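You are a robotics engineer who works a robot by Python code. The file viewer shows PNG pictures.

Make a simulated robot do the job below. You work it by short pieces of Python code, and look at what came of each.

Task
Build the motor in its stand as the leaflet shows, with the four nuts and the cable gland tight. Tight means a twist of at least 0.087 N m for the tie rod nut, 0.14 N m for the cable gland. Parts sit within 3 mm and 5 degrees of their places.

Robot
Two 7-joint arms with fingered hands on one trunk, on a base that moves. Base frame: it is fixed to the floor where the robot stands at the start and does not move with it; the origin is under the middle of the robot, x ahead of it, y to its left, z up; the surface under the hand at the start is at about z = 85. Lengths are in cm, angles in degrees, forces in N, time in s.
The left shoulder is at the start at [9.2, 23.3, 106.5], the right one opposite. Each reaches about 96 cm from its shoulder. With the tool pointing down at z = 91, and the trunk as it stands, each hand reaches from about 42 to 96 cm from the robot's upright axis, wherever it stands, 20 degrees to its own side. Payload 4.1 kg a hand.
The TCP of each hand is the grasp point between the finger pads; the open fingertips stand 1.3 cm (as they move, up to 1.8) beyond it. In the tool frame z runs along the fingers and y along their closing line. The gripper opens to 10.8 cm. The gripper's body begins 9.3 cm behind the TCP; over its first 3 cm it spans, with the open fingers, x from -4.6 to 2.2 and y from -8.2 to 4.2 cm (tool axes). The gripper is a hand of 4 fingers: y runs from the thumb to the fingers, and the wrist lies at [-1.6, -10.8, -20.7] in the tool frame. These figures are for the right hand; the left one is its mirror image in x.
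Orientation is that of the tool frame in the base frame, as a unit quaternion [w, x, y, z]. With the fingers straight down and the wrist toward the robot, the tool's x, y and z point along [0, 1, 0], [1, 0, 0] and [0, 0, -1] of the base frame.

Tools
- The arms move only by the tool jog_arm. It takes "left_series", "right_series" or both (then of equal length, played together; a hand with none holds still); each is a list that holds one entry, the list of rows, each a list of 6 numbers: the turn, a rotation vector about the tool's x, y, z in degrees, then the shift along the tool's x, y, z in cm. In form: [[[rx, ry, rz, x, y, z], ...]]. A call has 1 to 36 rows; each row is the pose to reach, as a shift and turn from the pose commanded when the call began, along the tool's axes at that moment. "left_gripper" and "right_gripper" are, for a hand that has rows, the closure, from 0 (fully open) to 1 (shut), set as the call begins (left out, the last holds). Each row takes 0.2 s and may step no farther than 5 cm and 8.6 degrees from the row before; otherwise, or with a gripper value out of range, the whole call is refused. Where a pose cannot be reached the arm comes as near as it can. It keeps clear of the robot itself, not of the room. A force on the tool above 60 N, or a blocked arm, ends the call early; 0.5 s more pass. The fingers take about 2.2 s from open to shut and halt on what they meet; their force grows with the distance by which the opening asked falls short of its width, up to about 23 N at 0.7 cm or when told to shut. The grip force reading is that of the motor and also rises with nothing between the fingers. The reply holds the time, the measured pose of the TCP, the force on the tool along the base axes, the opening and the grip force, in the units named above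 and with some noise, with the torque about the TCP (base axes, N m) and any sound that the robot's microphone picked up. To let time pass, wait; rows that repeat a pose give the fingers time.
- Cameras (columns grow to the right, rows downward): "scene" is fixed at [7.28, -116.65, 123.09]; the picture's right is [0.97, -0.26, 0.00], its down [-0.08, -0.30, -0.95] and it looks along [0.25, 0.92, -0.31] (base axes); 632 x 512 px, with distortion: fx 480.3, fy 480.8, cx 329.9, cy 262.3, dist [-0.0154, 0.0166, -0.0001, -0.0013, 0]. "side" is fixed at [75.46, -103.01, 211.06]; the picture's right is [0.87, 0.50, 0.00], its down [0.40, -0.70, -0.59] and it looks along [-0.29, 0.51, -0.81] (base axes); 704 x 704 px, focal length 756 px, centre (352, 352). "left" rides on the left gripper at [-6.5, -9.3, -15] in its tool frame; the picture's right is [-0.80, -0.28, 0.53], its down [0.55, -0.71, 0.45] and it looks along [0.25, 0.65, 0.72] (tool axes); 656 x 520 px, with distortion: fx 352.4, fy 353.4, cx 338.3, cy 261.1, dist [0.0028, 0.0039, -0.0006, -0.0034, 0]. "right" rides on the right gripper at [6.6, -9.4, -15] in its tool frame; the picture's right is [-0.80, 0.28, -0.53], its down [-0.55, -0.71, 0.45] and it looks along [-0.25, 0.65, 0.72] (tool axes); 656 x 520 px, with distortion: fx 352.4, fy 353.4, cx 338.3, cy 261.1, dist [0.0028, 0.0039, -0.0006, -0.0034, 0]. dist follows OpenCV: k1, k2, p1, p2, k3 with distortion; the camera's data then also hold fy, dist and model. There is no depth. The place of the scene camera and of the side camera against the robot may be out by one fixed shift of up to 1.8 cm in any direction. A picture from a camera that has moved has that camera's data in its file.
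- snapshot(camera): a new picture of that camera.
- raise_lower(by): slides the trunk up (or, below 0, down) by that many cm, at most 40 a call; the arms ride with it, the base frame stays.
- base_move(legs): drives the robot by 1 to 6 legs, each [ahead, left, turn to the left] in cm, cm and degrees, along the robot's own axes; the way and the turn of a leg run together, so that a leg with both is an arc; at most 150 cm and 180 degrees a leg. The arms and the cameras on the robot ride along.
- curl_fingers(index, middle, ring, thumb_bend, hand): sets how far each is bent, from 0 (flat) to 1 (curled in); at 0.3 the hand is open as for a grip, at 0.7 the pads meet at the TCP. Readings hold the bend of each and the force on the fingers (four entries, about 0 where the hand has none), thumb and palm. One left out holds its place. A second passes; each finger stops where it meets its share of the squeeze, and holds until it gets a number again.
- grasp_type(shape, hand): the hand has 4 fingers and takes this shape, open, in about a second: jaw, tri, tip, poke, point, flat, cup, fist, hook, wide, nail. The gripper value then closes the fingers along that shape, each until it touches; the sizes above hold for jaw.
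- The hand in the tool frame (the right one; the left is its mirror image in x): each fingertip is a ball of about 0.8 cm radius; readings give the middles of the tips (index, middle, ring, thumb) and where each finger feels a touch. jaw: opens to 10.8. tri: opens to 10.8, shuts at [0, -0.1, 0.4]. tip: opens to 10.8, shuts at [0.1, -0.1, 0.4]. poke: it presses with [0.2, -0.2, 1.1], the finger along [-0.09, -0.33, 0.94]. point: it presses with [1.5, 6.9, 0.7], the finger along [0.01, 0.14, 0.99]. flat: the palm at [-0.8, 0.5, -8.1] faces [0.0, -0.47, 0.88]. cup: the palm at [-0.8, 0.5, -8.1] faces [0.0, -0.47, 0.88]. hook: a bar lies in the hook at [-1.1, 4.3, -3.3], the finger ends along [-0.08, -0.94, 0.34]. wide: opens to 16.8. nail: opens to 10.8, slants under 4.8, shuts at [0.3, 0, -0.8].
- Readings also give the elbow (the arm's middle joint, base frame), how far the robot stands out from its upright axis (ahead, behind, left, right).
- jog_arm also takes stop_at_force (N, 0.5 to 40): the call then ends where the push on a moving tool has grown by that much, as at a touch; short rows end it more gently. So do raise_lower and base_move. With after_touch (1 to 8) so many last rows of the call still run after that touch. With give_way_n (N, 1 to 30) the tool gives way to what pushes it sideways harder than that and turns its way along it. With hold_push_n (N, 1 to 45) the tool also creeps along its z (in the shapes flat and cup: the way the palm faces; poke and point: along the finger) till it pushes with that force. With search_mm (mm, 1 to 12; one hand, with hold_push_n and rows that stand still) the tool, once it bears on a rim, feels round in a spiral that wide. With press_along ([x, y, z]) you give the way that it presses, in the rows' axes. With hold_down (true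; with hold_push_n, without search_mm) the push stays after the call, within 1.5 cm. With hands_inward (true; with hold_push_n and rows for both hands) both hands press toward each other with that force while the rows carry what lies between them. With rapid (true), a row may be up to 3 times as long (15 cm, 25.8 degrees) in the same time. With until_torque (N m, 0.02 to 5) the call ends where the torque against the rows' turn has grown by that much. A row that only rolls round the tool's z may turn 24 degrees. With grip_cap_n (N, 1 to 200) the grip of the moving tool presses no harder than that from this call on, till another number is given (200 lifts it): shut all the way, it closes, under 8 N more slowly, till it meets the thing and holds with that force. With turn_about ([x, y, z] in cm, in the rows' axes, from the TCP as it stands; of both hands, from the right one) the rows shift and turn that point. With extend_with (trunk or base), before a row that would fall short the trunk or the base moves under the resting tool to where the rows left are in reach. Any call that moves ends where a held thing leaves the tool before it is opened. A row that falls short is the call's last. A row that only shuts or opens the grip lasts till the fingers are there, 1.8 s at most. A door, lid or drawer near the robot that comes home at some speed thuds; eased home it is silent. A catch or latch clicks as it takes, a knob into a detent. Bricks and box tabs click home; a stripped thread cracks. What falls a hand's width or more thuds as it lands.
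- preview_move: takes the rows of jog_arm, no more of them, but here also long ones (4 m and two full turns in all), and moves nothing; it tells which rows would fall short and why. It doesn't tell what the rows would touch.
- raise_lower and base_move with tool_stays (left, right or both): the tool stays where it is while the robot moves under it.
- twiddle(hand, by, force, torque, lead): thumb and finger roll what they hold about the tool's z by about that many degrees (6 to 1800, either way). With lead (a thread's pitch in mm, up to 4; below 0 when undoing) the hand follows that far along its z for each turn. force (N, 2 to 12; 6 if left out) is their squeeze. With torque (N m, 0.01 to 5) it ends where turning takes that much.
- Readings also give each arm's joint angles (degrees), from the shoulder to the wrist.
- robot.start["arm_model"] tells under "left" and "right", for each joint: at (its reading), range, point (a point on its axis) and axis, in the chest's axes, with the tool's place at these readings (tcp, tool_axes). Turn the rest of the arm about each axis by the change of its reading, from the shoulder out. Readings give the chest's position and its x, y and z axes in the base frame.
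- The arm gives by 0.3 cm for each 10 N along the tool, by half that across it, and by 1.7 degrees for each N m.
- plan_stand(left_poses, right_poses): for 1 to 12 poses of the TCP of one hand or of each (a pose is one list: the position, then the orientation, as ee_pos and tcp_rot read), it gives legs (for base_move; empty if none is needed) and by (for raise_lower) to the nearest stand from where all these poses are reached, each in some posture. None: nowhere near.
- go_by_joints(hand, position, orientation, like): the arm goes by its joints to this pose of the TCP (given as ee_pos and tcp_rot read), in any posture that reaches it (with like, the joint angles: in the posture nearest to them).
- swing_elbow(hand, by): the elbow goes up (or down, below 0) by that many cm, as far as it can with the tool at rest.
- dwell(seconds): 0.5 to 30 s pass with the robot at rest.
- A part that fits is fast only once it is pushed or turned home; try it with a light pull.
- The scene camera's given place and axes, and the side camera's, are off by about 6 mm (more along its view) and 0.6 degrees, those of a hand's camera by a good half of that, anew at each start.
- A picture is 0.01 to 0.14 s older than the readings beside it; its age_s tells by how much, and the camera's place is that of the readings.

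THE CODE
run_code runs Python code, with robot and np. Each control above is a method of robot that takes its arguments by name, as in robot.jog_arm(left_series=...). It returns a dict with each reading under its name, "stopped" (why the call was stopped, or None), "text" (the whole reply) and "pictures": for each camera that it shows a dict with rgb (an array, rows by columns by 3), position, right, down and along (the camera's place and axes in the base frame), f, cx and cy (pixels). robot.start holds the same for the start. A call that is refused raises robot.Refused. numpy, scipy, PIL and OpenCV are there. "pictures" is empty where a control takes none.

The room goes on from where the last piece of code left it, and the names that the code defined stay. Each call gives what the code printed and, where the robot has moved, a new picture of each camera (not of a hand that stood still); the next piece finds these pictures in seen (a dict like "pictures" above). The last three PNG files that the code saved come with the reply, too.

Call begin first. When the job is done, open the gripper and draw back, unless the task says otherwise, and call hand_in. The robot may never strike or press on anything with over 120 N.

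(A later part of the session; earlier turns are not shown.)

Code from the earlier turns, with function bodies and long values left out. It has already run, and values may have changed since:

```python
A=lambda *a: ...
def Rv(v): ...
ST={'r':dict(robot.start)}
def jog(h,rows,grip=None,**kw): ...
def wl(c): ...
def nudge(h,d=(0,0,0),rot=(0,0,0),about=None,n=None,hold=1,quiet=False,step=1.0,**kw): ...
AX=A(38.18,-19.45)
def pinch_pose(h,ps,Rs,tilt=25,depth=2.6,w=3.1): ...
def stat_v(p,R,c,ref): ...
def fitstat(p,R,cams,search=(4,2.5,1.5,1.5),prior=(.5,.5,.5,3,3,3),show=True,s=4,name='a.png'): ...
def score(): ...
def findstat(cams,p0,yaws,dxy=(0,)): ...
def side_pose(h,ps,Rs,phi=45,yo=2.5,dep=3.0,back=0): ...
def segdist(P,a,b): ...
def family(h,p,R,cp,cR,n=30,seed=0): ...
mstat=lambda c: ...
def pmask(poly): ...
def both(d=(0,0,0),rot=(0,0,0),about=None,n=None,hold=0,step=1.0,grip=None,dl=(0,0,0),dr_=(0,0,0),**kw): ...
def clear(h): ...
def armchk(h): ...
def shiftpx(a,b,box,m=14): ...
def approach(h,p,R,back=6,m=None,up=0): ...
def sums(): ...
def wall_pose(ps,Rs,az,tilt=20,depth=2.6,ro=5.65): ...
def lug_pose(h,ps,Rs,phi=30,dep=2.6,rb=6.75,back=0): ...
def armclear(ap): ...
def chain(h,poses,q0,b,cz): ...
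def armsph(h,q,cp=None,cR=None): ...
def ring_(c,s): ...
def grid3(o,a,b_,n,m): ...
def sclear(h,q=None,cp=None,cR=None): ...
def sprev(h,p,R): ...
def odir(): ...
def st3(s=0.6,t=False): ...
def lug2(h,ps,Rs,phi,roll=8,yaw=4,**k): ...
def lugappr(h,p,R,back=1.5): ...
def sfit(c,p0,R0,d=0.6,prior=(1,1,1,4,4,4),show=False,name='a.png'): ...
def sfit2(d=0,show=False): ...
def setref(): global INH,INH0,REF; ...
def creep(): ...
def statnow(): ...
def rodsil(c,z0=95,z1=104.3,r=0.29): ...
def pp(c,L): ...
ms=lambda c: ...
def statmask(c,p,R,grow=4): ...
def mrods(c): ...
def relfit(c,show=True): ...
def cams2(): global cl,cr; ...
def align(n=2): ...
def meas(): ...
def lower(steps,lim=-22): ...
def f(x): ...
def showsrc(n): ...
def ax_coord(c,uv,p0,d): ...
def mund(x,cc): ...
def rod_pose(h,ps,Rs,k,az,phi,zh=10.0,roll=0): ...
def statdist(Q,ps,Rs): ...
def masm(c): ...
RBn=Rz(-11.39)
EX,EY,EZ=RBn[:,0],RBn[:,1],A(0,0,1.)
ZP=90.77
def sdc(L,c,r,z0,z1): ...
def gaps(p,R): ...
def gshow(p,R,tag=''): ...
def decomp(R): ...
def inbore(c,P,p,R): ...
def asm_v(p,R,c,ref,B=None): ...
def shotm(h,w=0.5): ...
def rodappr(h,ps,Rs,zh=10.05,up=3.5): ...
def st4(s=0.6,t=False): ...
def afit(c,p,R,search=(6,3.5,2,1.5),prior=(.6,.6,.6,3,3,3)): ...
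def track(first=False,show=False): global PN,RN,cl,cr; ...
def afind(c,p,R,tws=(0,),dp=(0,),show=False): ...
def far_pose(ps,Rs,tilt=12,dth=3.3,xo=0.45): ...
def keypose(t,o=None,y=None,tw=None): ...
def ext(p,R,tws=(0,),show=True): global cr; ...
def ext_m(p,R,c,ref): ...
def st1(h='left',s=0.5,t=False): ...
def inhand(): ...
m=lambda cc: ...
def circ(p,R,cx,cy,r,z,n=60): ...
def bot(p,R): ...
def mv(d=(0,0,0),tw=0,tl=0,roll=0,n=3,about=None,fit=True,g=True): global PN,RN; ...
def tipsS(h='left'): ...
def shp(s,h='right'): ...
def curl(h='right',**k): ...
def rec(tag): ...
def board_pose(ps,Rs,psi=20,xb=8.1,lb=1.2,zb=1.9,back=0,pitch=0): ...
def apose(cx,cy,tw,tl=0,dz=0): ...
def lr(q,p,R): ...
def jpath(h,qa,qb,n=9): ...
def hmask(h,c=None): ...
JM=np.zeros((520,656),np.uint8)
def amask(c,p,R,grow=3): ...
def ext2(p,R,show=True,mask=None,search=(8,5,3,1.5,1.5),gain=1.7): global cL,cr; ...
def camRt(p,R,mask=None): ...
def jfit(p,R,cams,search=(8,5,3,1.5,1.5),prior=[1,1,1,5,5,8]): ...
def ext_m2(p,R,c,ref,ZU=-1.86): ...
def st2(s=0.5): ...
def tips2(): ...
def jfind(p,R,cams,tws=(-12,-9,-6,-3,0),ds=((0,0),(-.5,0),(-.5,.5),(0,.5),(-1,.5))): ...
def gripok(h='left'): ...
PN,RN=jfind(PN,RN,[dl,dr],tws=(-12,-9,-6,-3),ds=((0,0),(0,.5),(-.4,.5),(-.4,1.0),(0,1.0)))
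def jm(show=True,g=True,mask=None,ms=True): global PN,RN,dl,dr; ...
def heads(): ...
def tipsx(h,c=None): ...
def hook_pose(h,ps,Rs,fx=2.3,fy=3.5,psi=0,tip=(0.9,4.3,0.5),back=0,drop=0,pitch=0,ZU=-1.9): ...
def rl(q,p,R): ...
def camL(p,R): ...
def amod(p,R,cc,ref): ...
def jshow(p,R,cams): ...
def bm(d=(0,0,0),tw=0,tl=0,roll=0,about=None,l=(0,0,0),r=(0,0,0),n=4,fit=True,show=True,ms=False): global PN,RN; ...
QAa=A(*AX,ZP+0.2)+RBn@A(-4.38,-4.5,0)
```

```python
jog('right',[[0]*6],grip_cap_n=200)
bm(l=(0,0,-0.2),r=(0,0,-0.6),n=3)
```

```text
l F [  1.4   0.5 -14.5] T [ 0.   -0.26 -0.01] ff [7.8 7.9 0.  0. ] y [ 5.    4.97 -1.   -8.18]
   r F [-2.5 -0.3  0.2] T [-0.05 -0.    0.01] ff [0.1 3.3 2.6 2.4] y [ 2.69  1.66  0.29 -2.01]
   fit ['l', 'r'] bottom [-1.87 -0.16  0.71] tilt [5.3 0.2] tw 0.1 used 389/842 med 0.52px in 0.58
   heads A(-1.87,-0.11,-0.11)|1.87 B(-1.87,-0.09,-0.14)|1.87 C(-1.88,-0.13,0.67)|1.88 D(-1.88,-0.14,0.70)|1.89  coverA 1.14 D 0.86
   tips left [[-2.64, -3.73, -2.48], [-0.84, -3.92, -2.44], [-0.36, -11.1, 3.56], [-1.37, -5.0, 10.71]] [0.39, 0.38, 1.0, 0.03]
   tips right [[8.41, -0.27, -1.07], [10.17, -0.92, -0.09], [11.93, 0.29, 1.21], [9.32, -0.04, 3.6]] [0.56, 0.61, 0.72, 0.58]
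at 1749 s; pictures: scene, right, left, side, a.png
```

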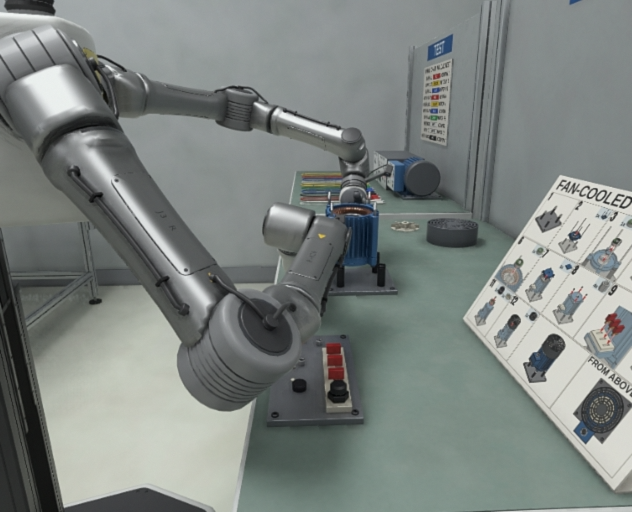

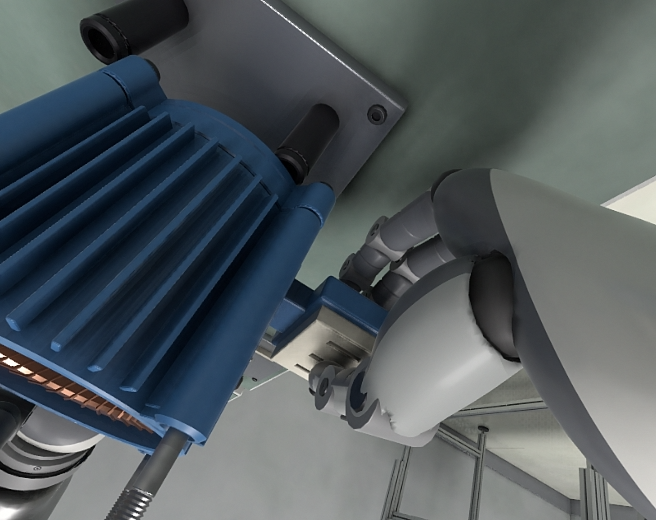

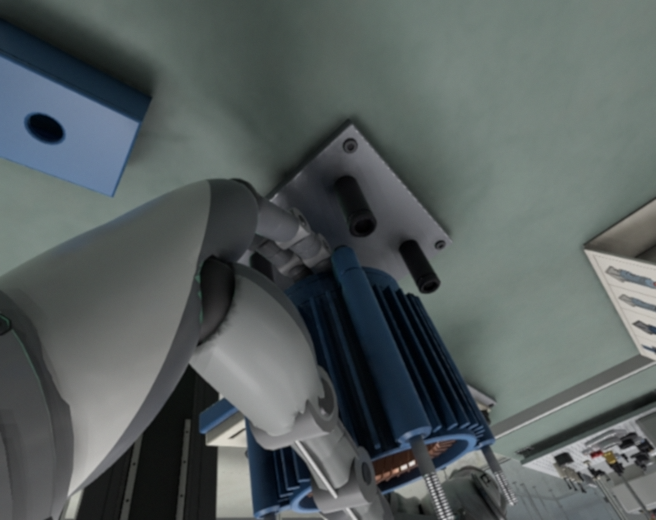

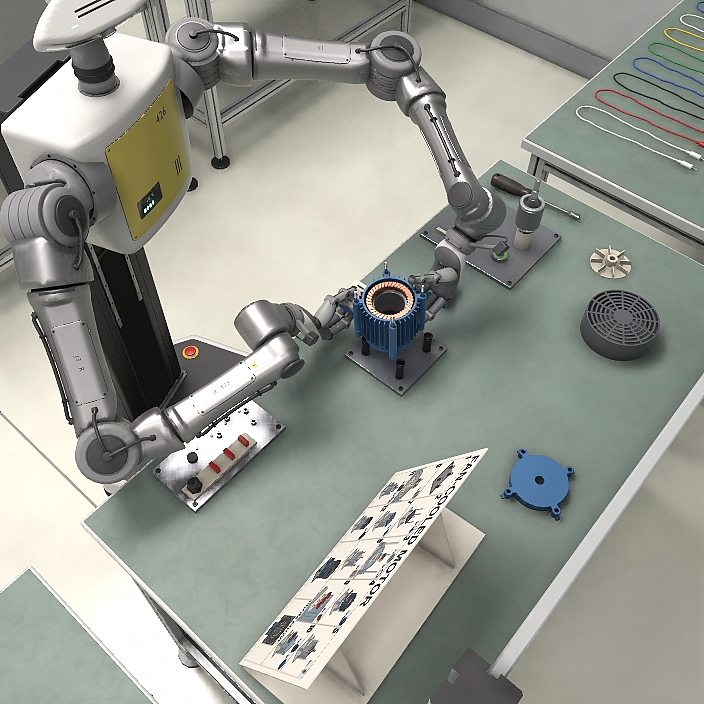

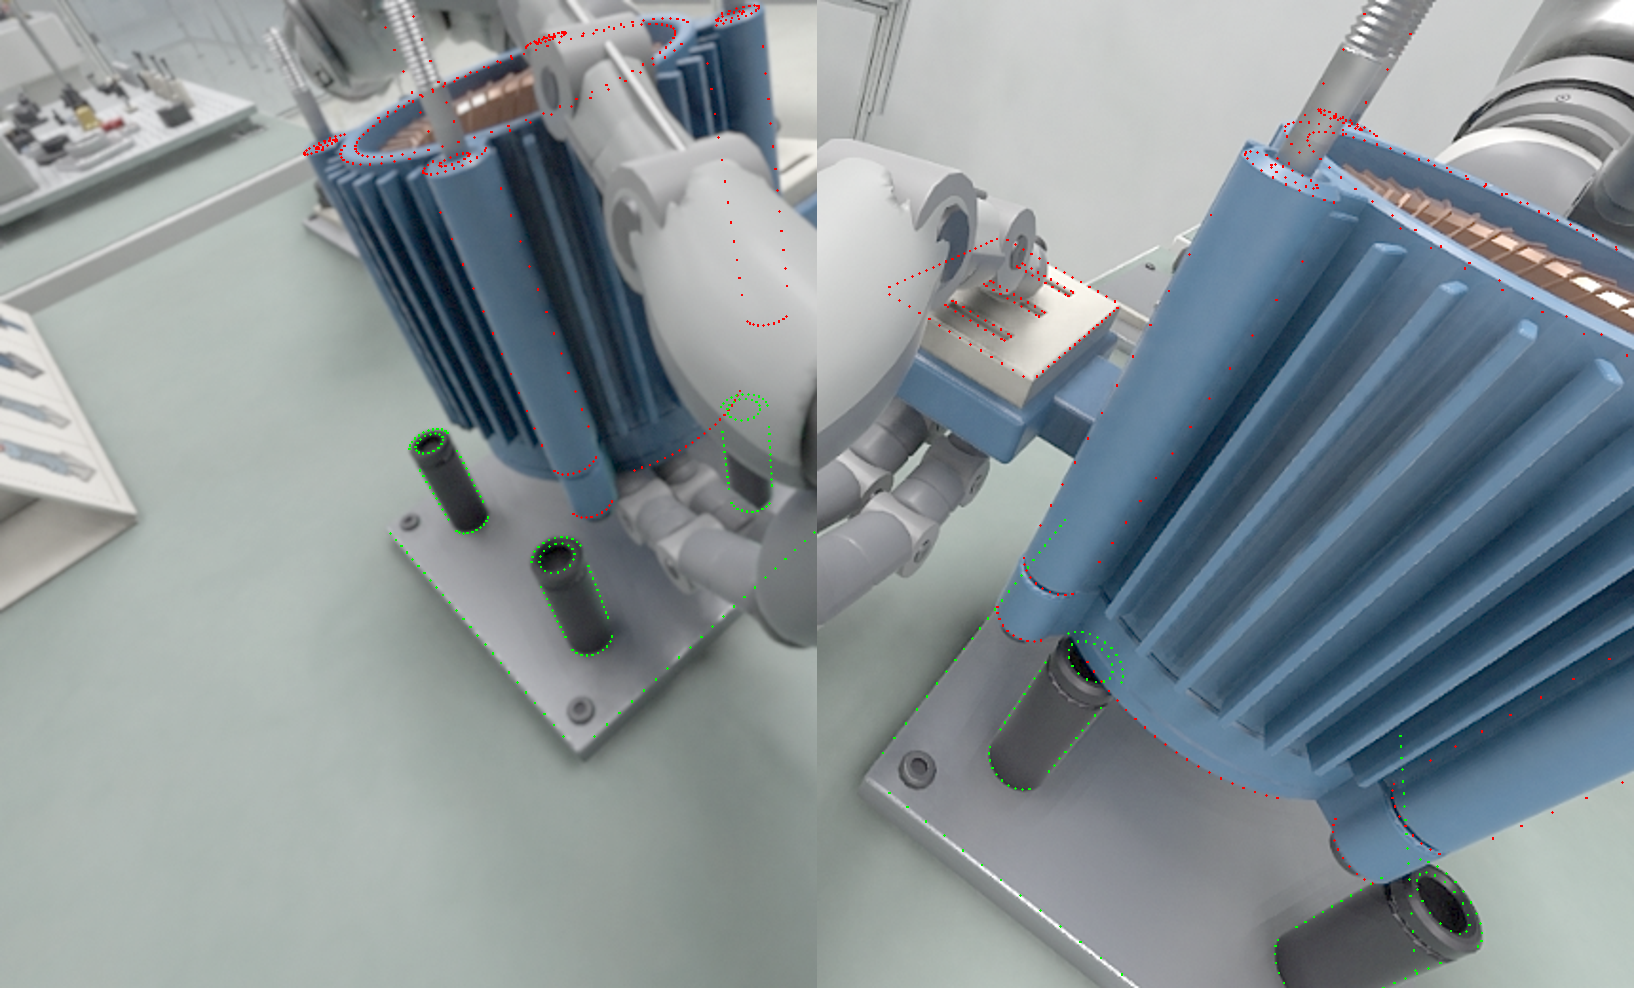

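```python
bm(d=(0.45,-0.04,0),tw=-3.3,l=(0,0,0.1),r=(0.05,0,-0.15))
```

```text
l F [  2.1  -1.4 -15.7] T [-0.07 -0.31 -0.05] ff [7.1 9.1 0.1 0. ] y [ 4.94  4.87 -1.   -8.18]
   r F [-5.6  0.2  0.3] T [-0.01  0.01  0.02] ff [0.  2.4 7.  3.1] y [ 2.69  1.5   0.34 -2.01]
   fit ['l', 'r'] bottom [-1.31 -0.21  0.82] tilt [ 6.6 -1.2] tw -4.8 used 392/864 med 0.45px in 0.61
   heads A(-1.65,0.25,-0.16)|1.67 B(-1.68,-0.48,-0.07)|1.75 C(-0.96,-0.57,0.95)|1.12 D(-0.93,0.16,0.86)|0.94  coverA 0.88 D 0.53
   tips left [[-2.58, -3.71, -2.62], [-0.78, -3.71, -2.51], [-0.02, -11.09, 3.21], [-1.28, -5.2, 10.5]] [0.4, 0.39, 1.0, 0.03]
   tips right [[8.5, -0.16, -1.12], [10.27, -0.65, 0.04], [11.84, 0.27, 1.19], [9.32, -0.04, 3.57]] [0.56, 0.61, 0.72, 0.57]
at 1751 s; pictures: scene, right, left, side, a.png
```

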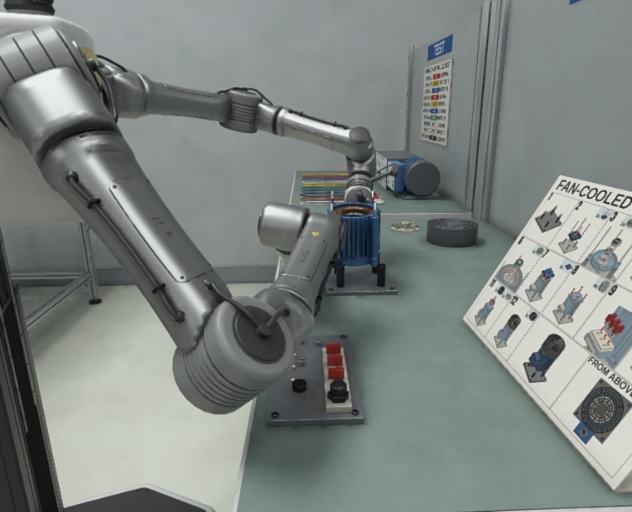

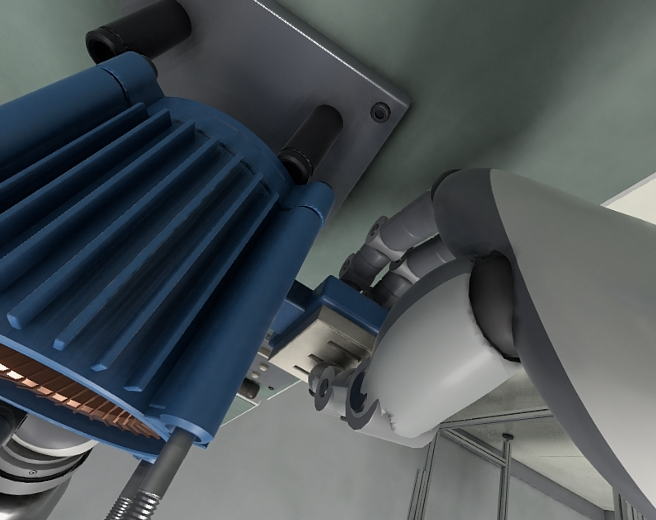

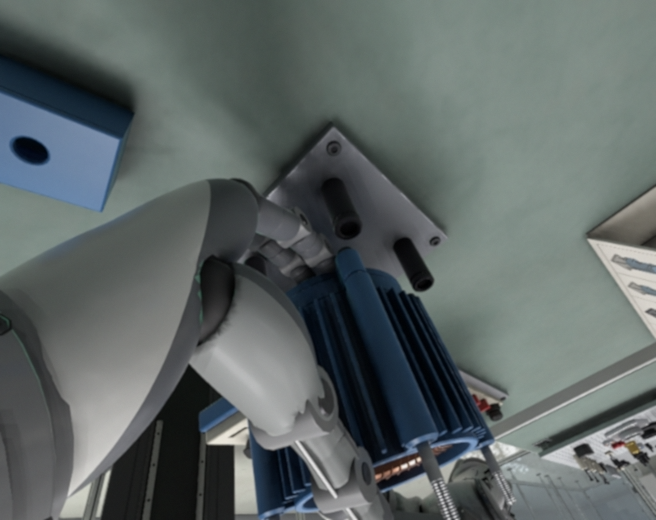

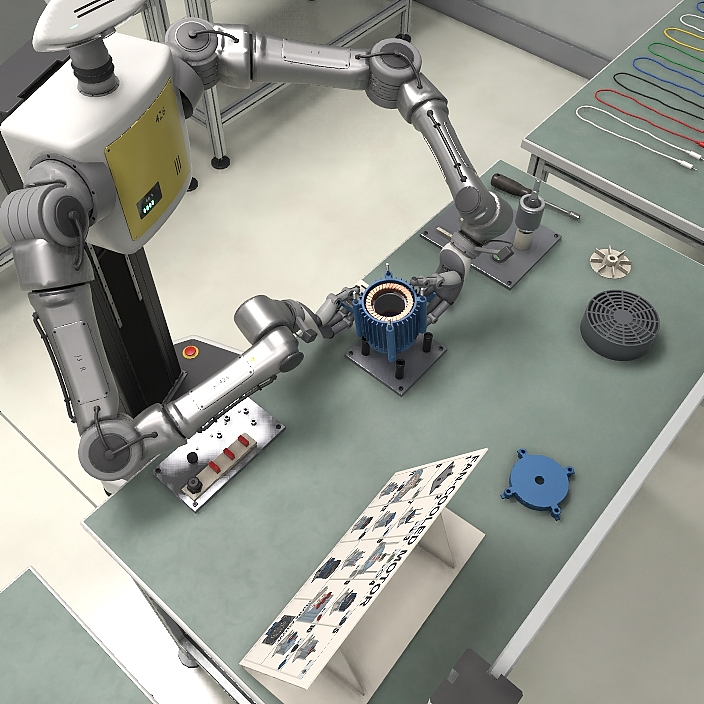

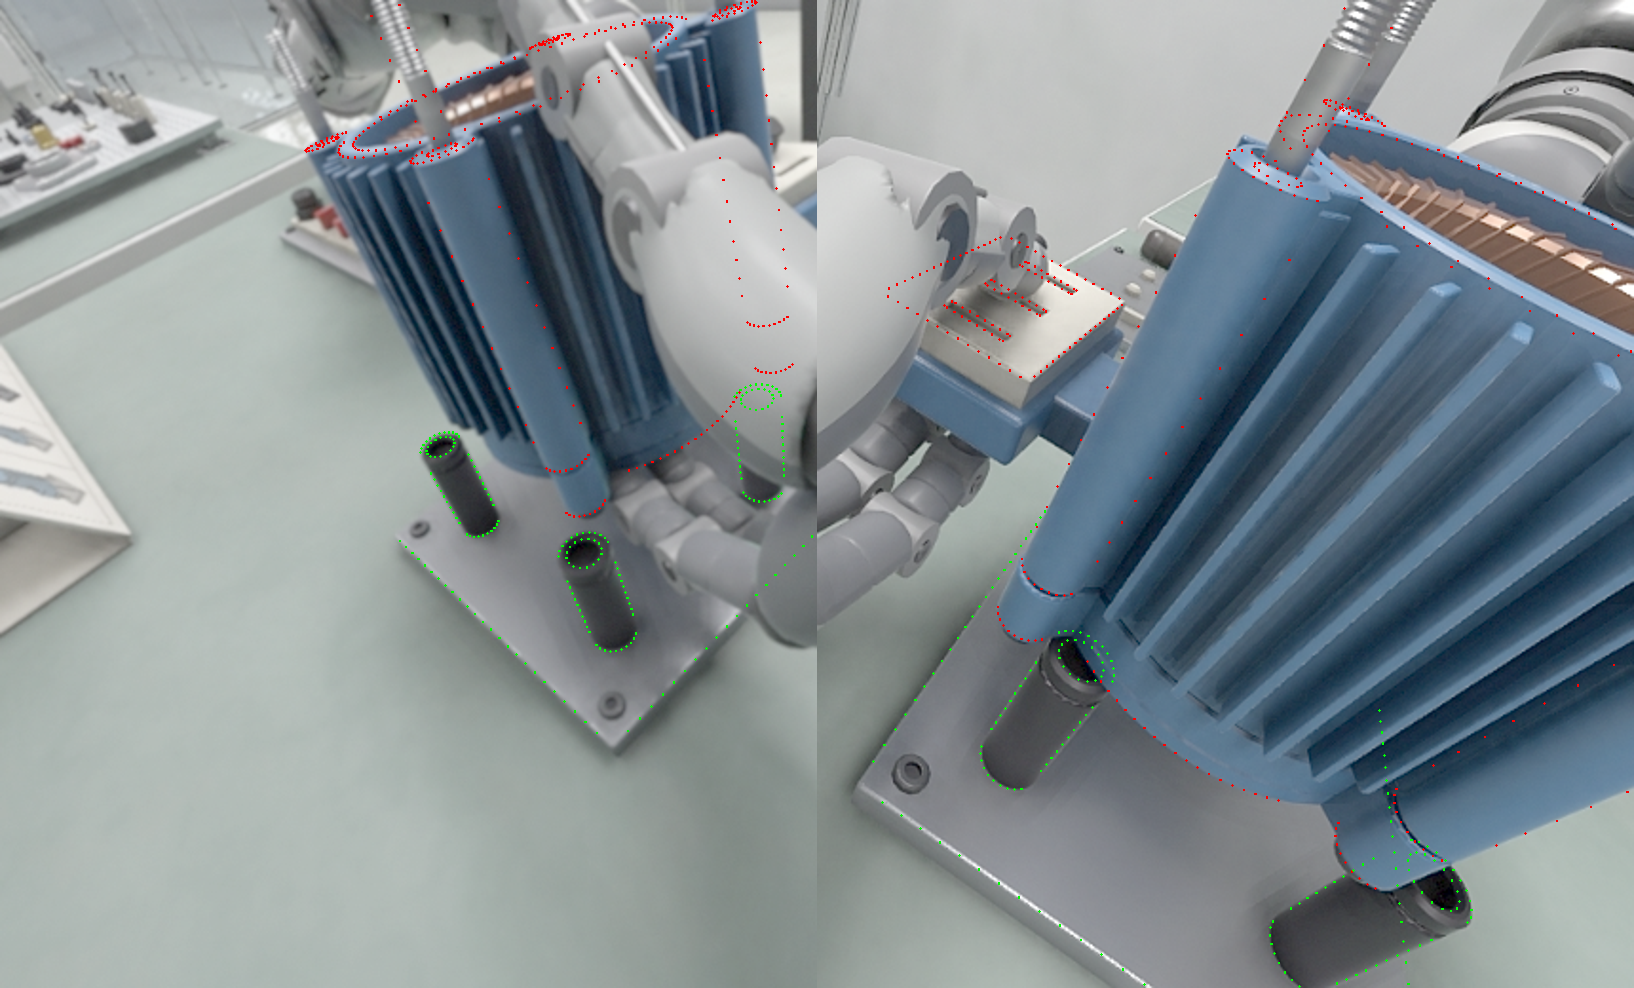

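```python
bm(d=(0.34,0.04,0),tw=-1.3,r=(0.0,0,0.0))
```

```text
l F [  1.   -2.1 -16.2] T [-0.06 -0.22 -0.01] ff [8.6 7.8 0.  0. ] y [ 4.91  4.89 -1.   -8.18]
   r F [-5.3  0.4  1.4] T [-0.04  0.03  0.02] ff [0.1 2.2 7.4 3.4] y [ 2.69  1.5   0.23 -2.13]
   fit ['l', 'r'] bottom [-1.02 -0.28  0.78] tilt [ 6.5 -0.4] tw -6.4 used 383/864 med 0.42px in 0.61
   heads A(-1.47,0.31,-0.12)|1.50 B(-1.53,-0.66,-0.17)|1.67 C(-0.56,-0.77,0.82)|0.95 D(-0.50,0.20,0.88)|0.54  coverA 0.75 D 0.31
   tips left [[-2.58, -3.84, -2.53], [-0.68, -3.76, -2.49], [0.23, -11.2, 3.24], [-1.03, -5.33, 10.55]] [0.4, 0.39, 1.0, 0.03]
   tips right [[8.46, -0.24, -1.15], [10.25, -0.72, -0.03], [11.8, 0.17, 1.2], [9.35, -0.07, 3.64]] [0.56, 0.62, 0.72, 0.57]
at 1753 s; pictures: scene, right, left, side, a.png
```

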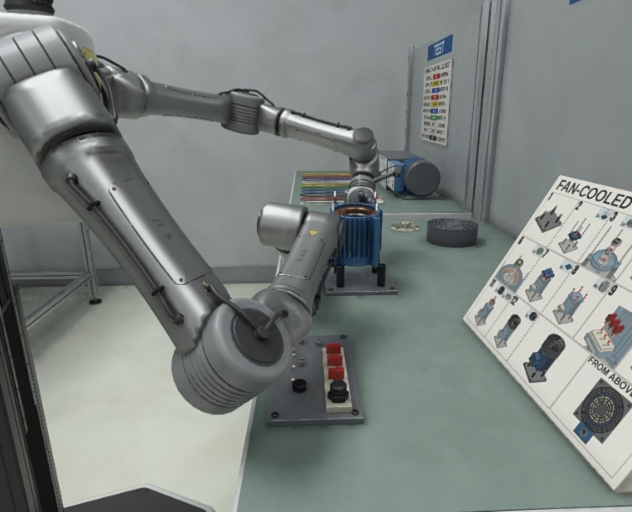

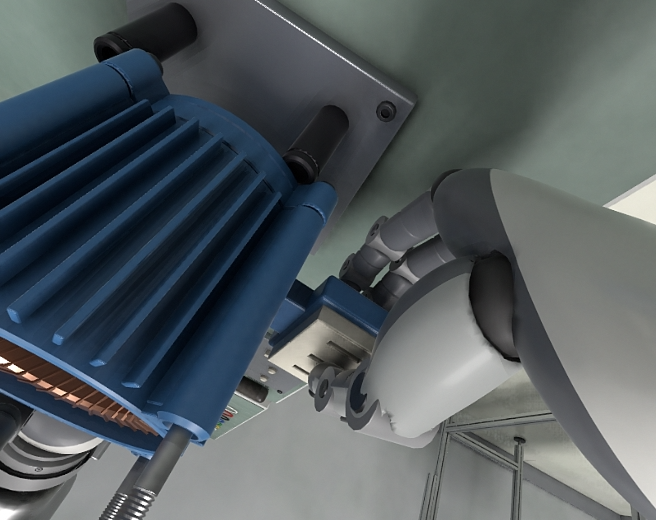

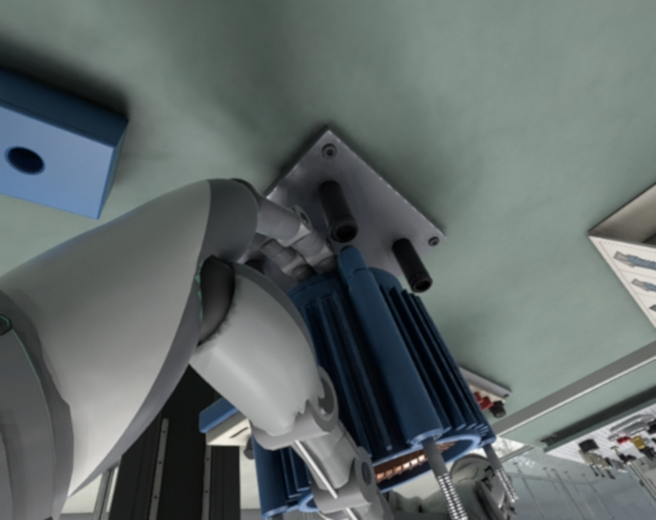

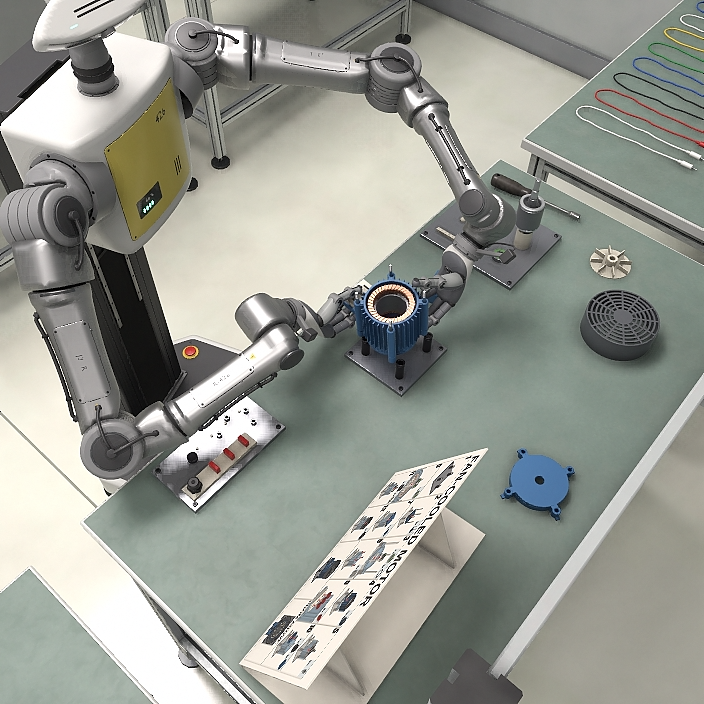

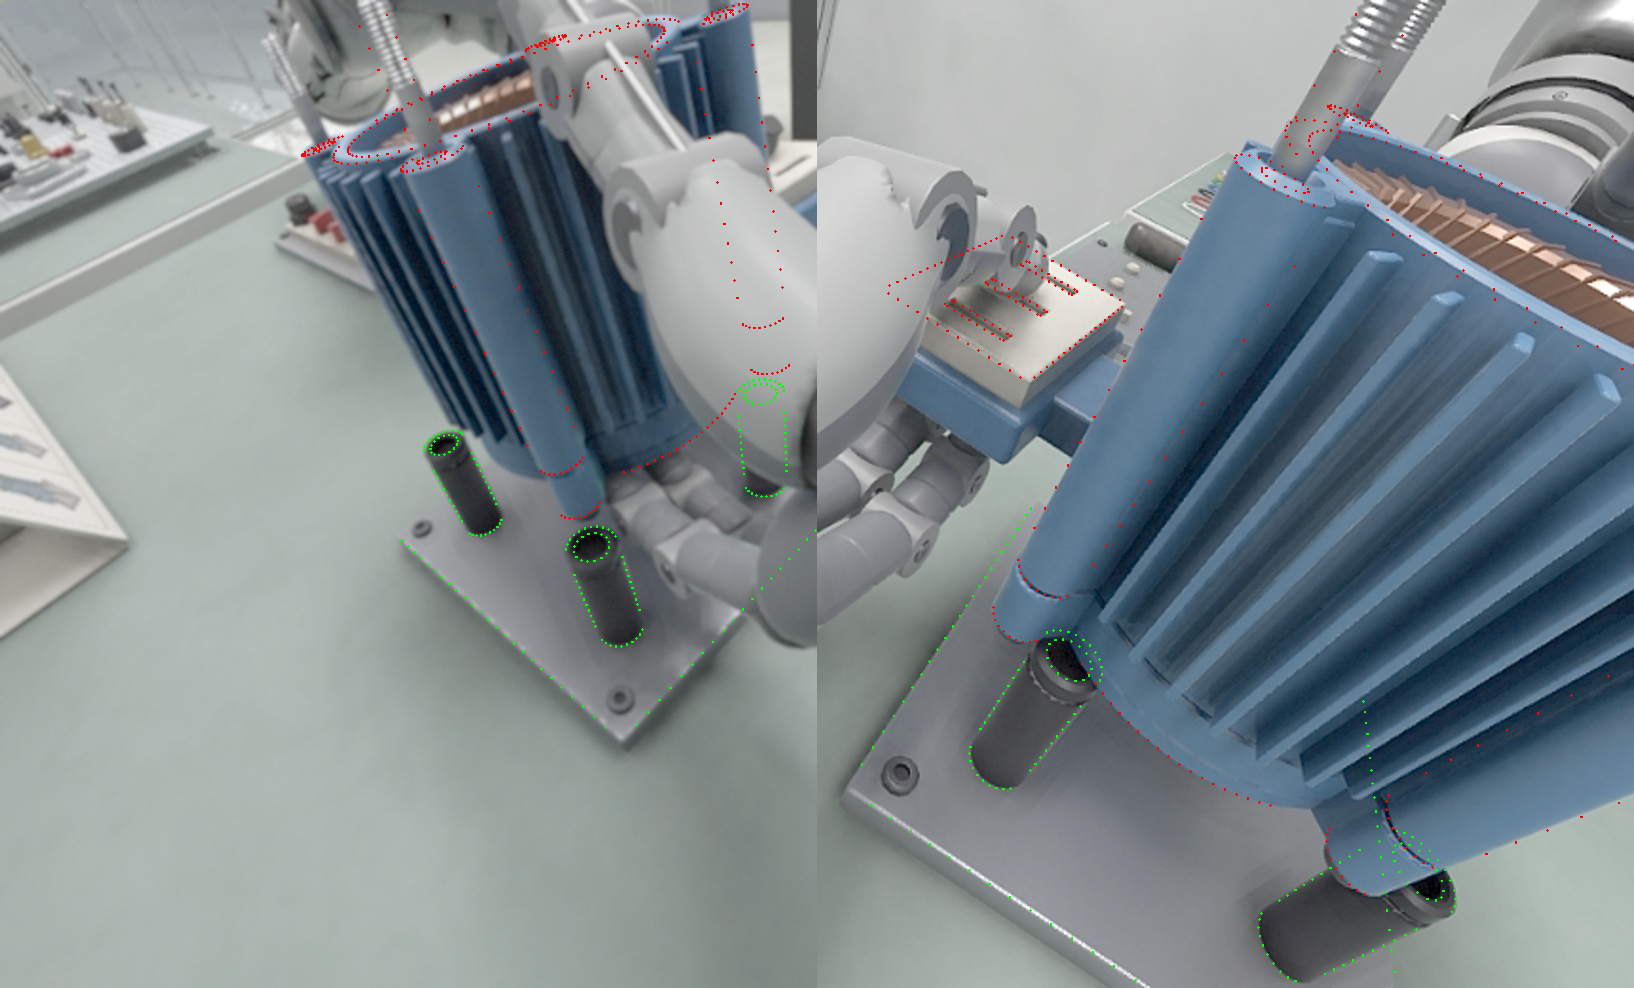

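```python
bm(d=(0.08,0.22,0),tw=0.2,show=False)
bm(roll=-1.8,about=QAa,r=(-0.08,0,0))
```

```text
l F [  5.5   2.6 -13.7] T [ 0.12 -0.5   0.1 ] ff [ 7.8 11.   0.   0. ] y [ 4.67  5.29 -1.   -8.18]
   r F [-4.4  0.1  1.2] T [-0.05  0.04  0.02] ff [0.  2.6 5.  3. ] y [ 2.69  1.38  0.23 -2.13]
   fit ['l', 'r'] bottom [-0.92 -0.34  0.58] tilt [4.5 0.6] tw -7.0 used 393/864 med 0.49px in 0.56
   heads A(-1.43,0.26,-0.09)|1.45 B(-1.49,-0.79,-0.26)|1.69 C(-0.43,-0.88,0.40)|0.98 D(-0.36,0.17,0.57)|0.40  coverA 0.74 D 0.20
   tips left [[-2.55, -4.54, -1.8], [-0.76, -4.52, -2.44], [0.28, -11.71, 4.0], [-0.9, -5.53, 11.06]] [0.41, 0.36, 1.0, 0.03]
   tips right [[8.45, -0.36, -1.15], [10.35, -0.86, 0.08], [11.81, 0.2, 1.14], [9.39, -0.0, 3.62]] [0.56, 0.62, 0.72, 0.57]
   l F [ 1.   5.  -6.4] T [ 0.29 -0.09 -0.02] ff [ 0.  10.4  0.   0. ] y [ 4.78  5.15 -1.   -8.18]
   r F [1.9 0.5 1.4] T [ 0.01  0.   -0.02] ff [0.  1.9 0.3 3.7] y [ 2.69  1.38  0.36 -2.1 ]
   fit ['l', 'r'] bottom [-0.87 -0.49  0.56] tilt [3.4 0.2] tw -8.3 used 373/864 med 0.44px in 0.63
   heads A(-1.46,0.22,-0.07)|1.48 B(-1.55,-1.04,-0.18)|1.87 C(-0.29,-1.15,0.33)|1.19 D(-0.19,0.11,0.43)|0.22  coverA 0.81 D 0.04
   tips left [[-2.78, -4.75, -1.84], [-1.5, -4.8, -2.2], [0.69, -11.98, 4.02], [-0.7, -5.91, 11.14]] [0.41, 0.37, 1.0, 0.03]
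   tips right [[8.57, -0.31, -1.23], [10.48, -0.79, 0.02], [11.94, 0.38, 0.96], [9.41, -0.15, 3.53]] [0.56, 0.62, 0.72, 0.57]
at 1758 s; pictures: scene, right, left, side, a.png
```

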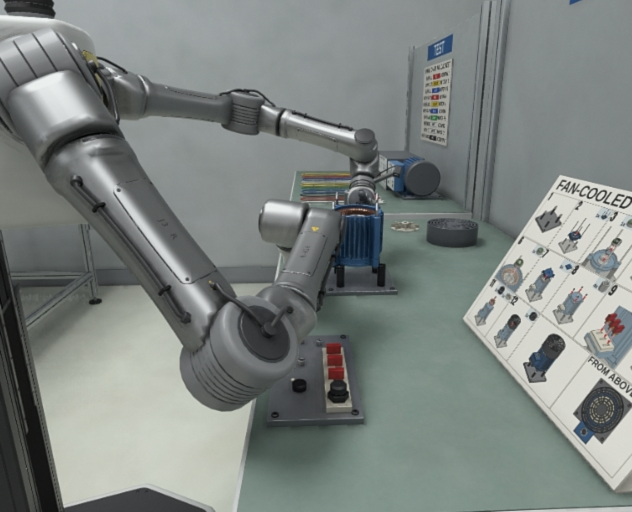

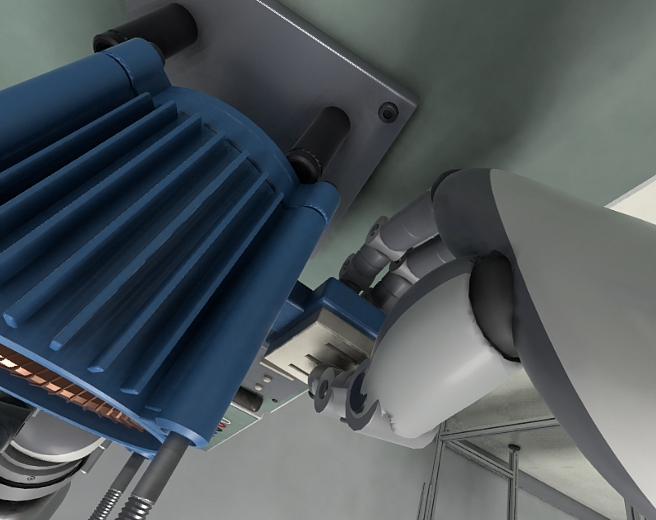

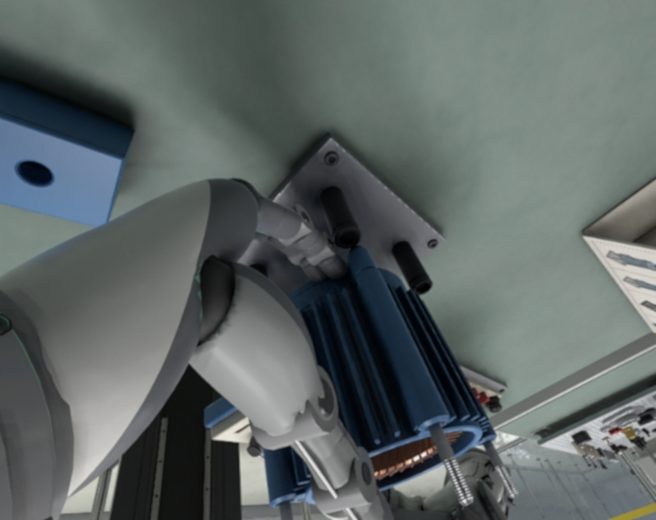

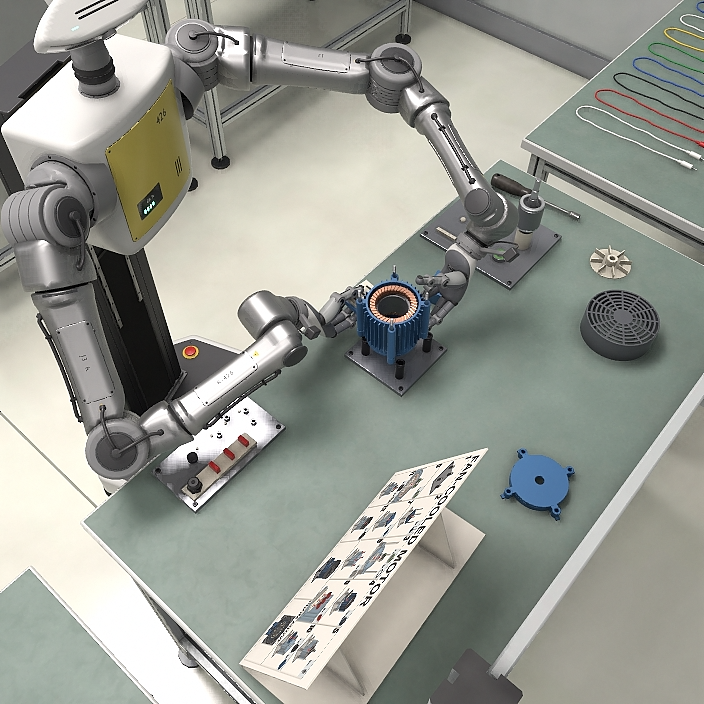

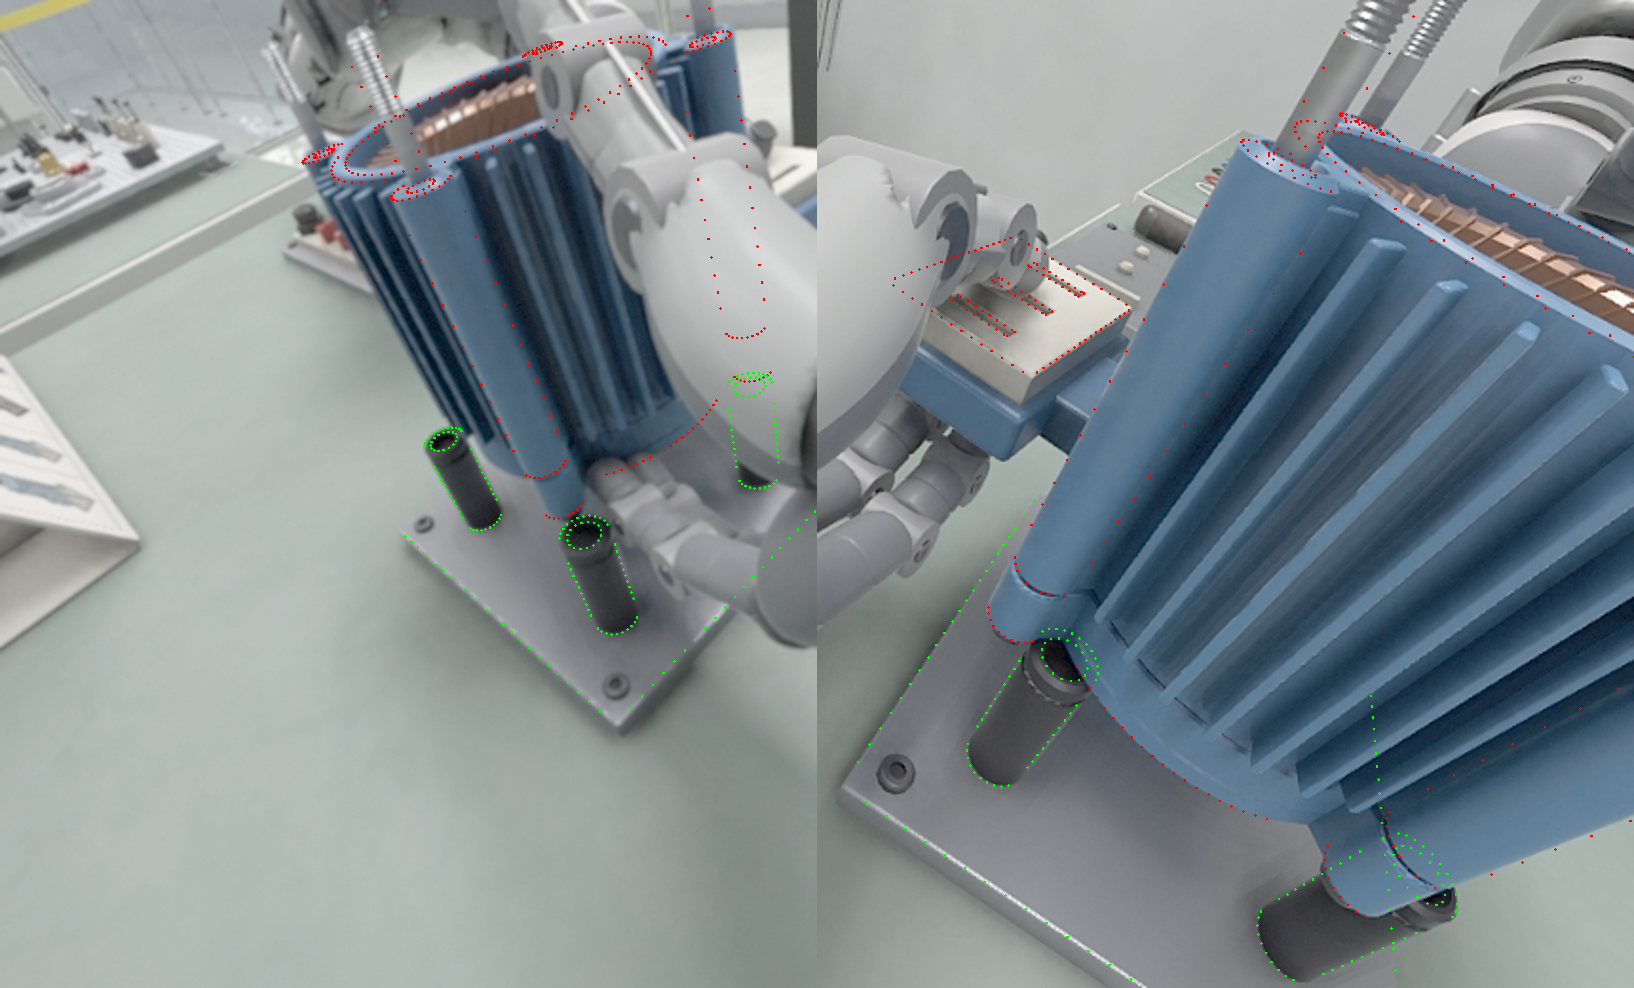

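```python
nudge('left',RBn@A(0,0.15,-0.7),n=3,quiet=True); st2(); jm(mask=JM,ms=False); tipsx('left')
```

```text
l F [ 0.5  2.7 -3. ] T [ 0.12 -0.03  0.01] ff [0.  7.2 0.  0. ] y [ 4.47  4.72 -1.   -8.18]
   r F [1.7 0.9 1.6] T [-0.03  0.   -0.01] ff [0.1 2.  0.  3.5] y [ 2.69  1.38  0.36 -2.1 ]
   fit ['l', 'r'] bottom [-0.86 -0.47  0.55] tilt [3.6 0.1] tw -8.3 used 393/864 med 0.50px in 0.56
   heads A(-1.45,0.25,-0.11)|1.47 B(-1.54,-1.02,-0.20)|1.85 C(-0.27,-1.13,0.35)|1.16 D(-0.18,0.14,0.44)|0.23  coverA 0.79 D 0.06
   tips left [[-2.71, -4.74, -2.14], [-1.6, -4.87, -2.39], [0.76, -11.94, 3.34], [-0.65, -5.95, 10.52]] [0.43, 0.41, 1.0, 0.02]
at 1760 s; pictures: scene, left, side, a.png
```

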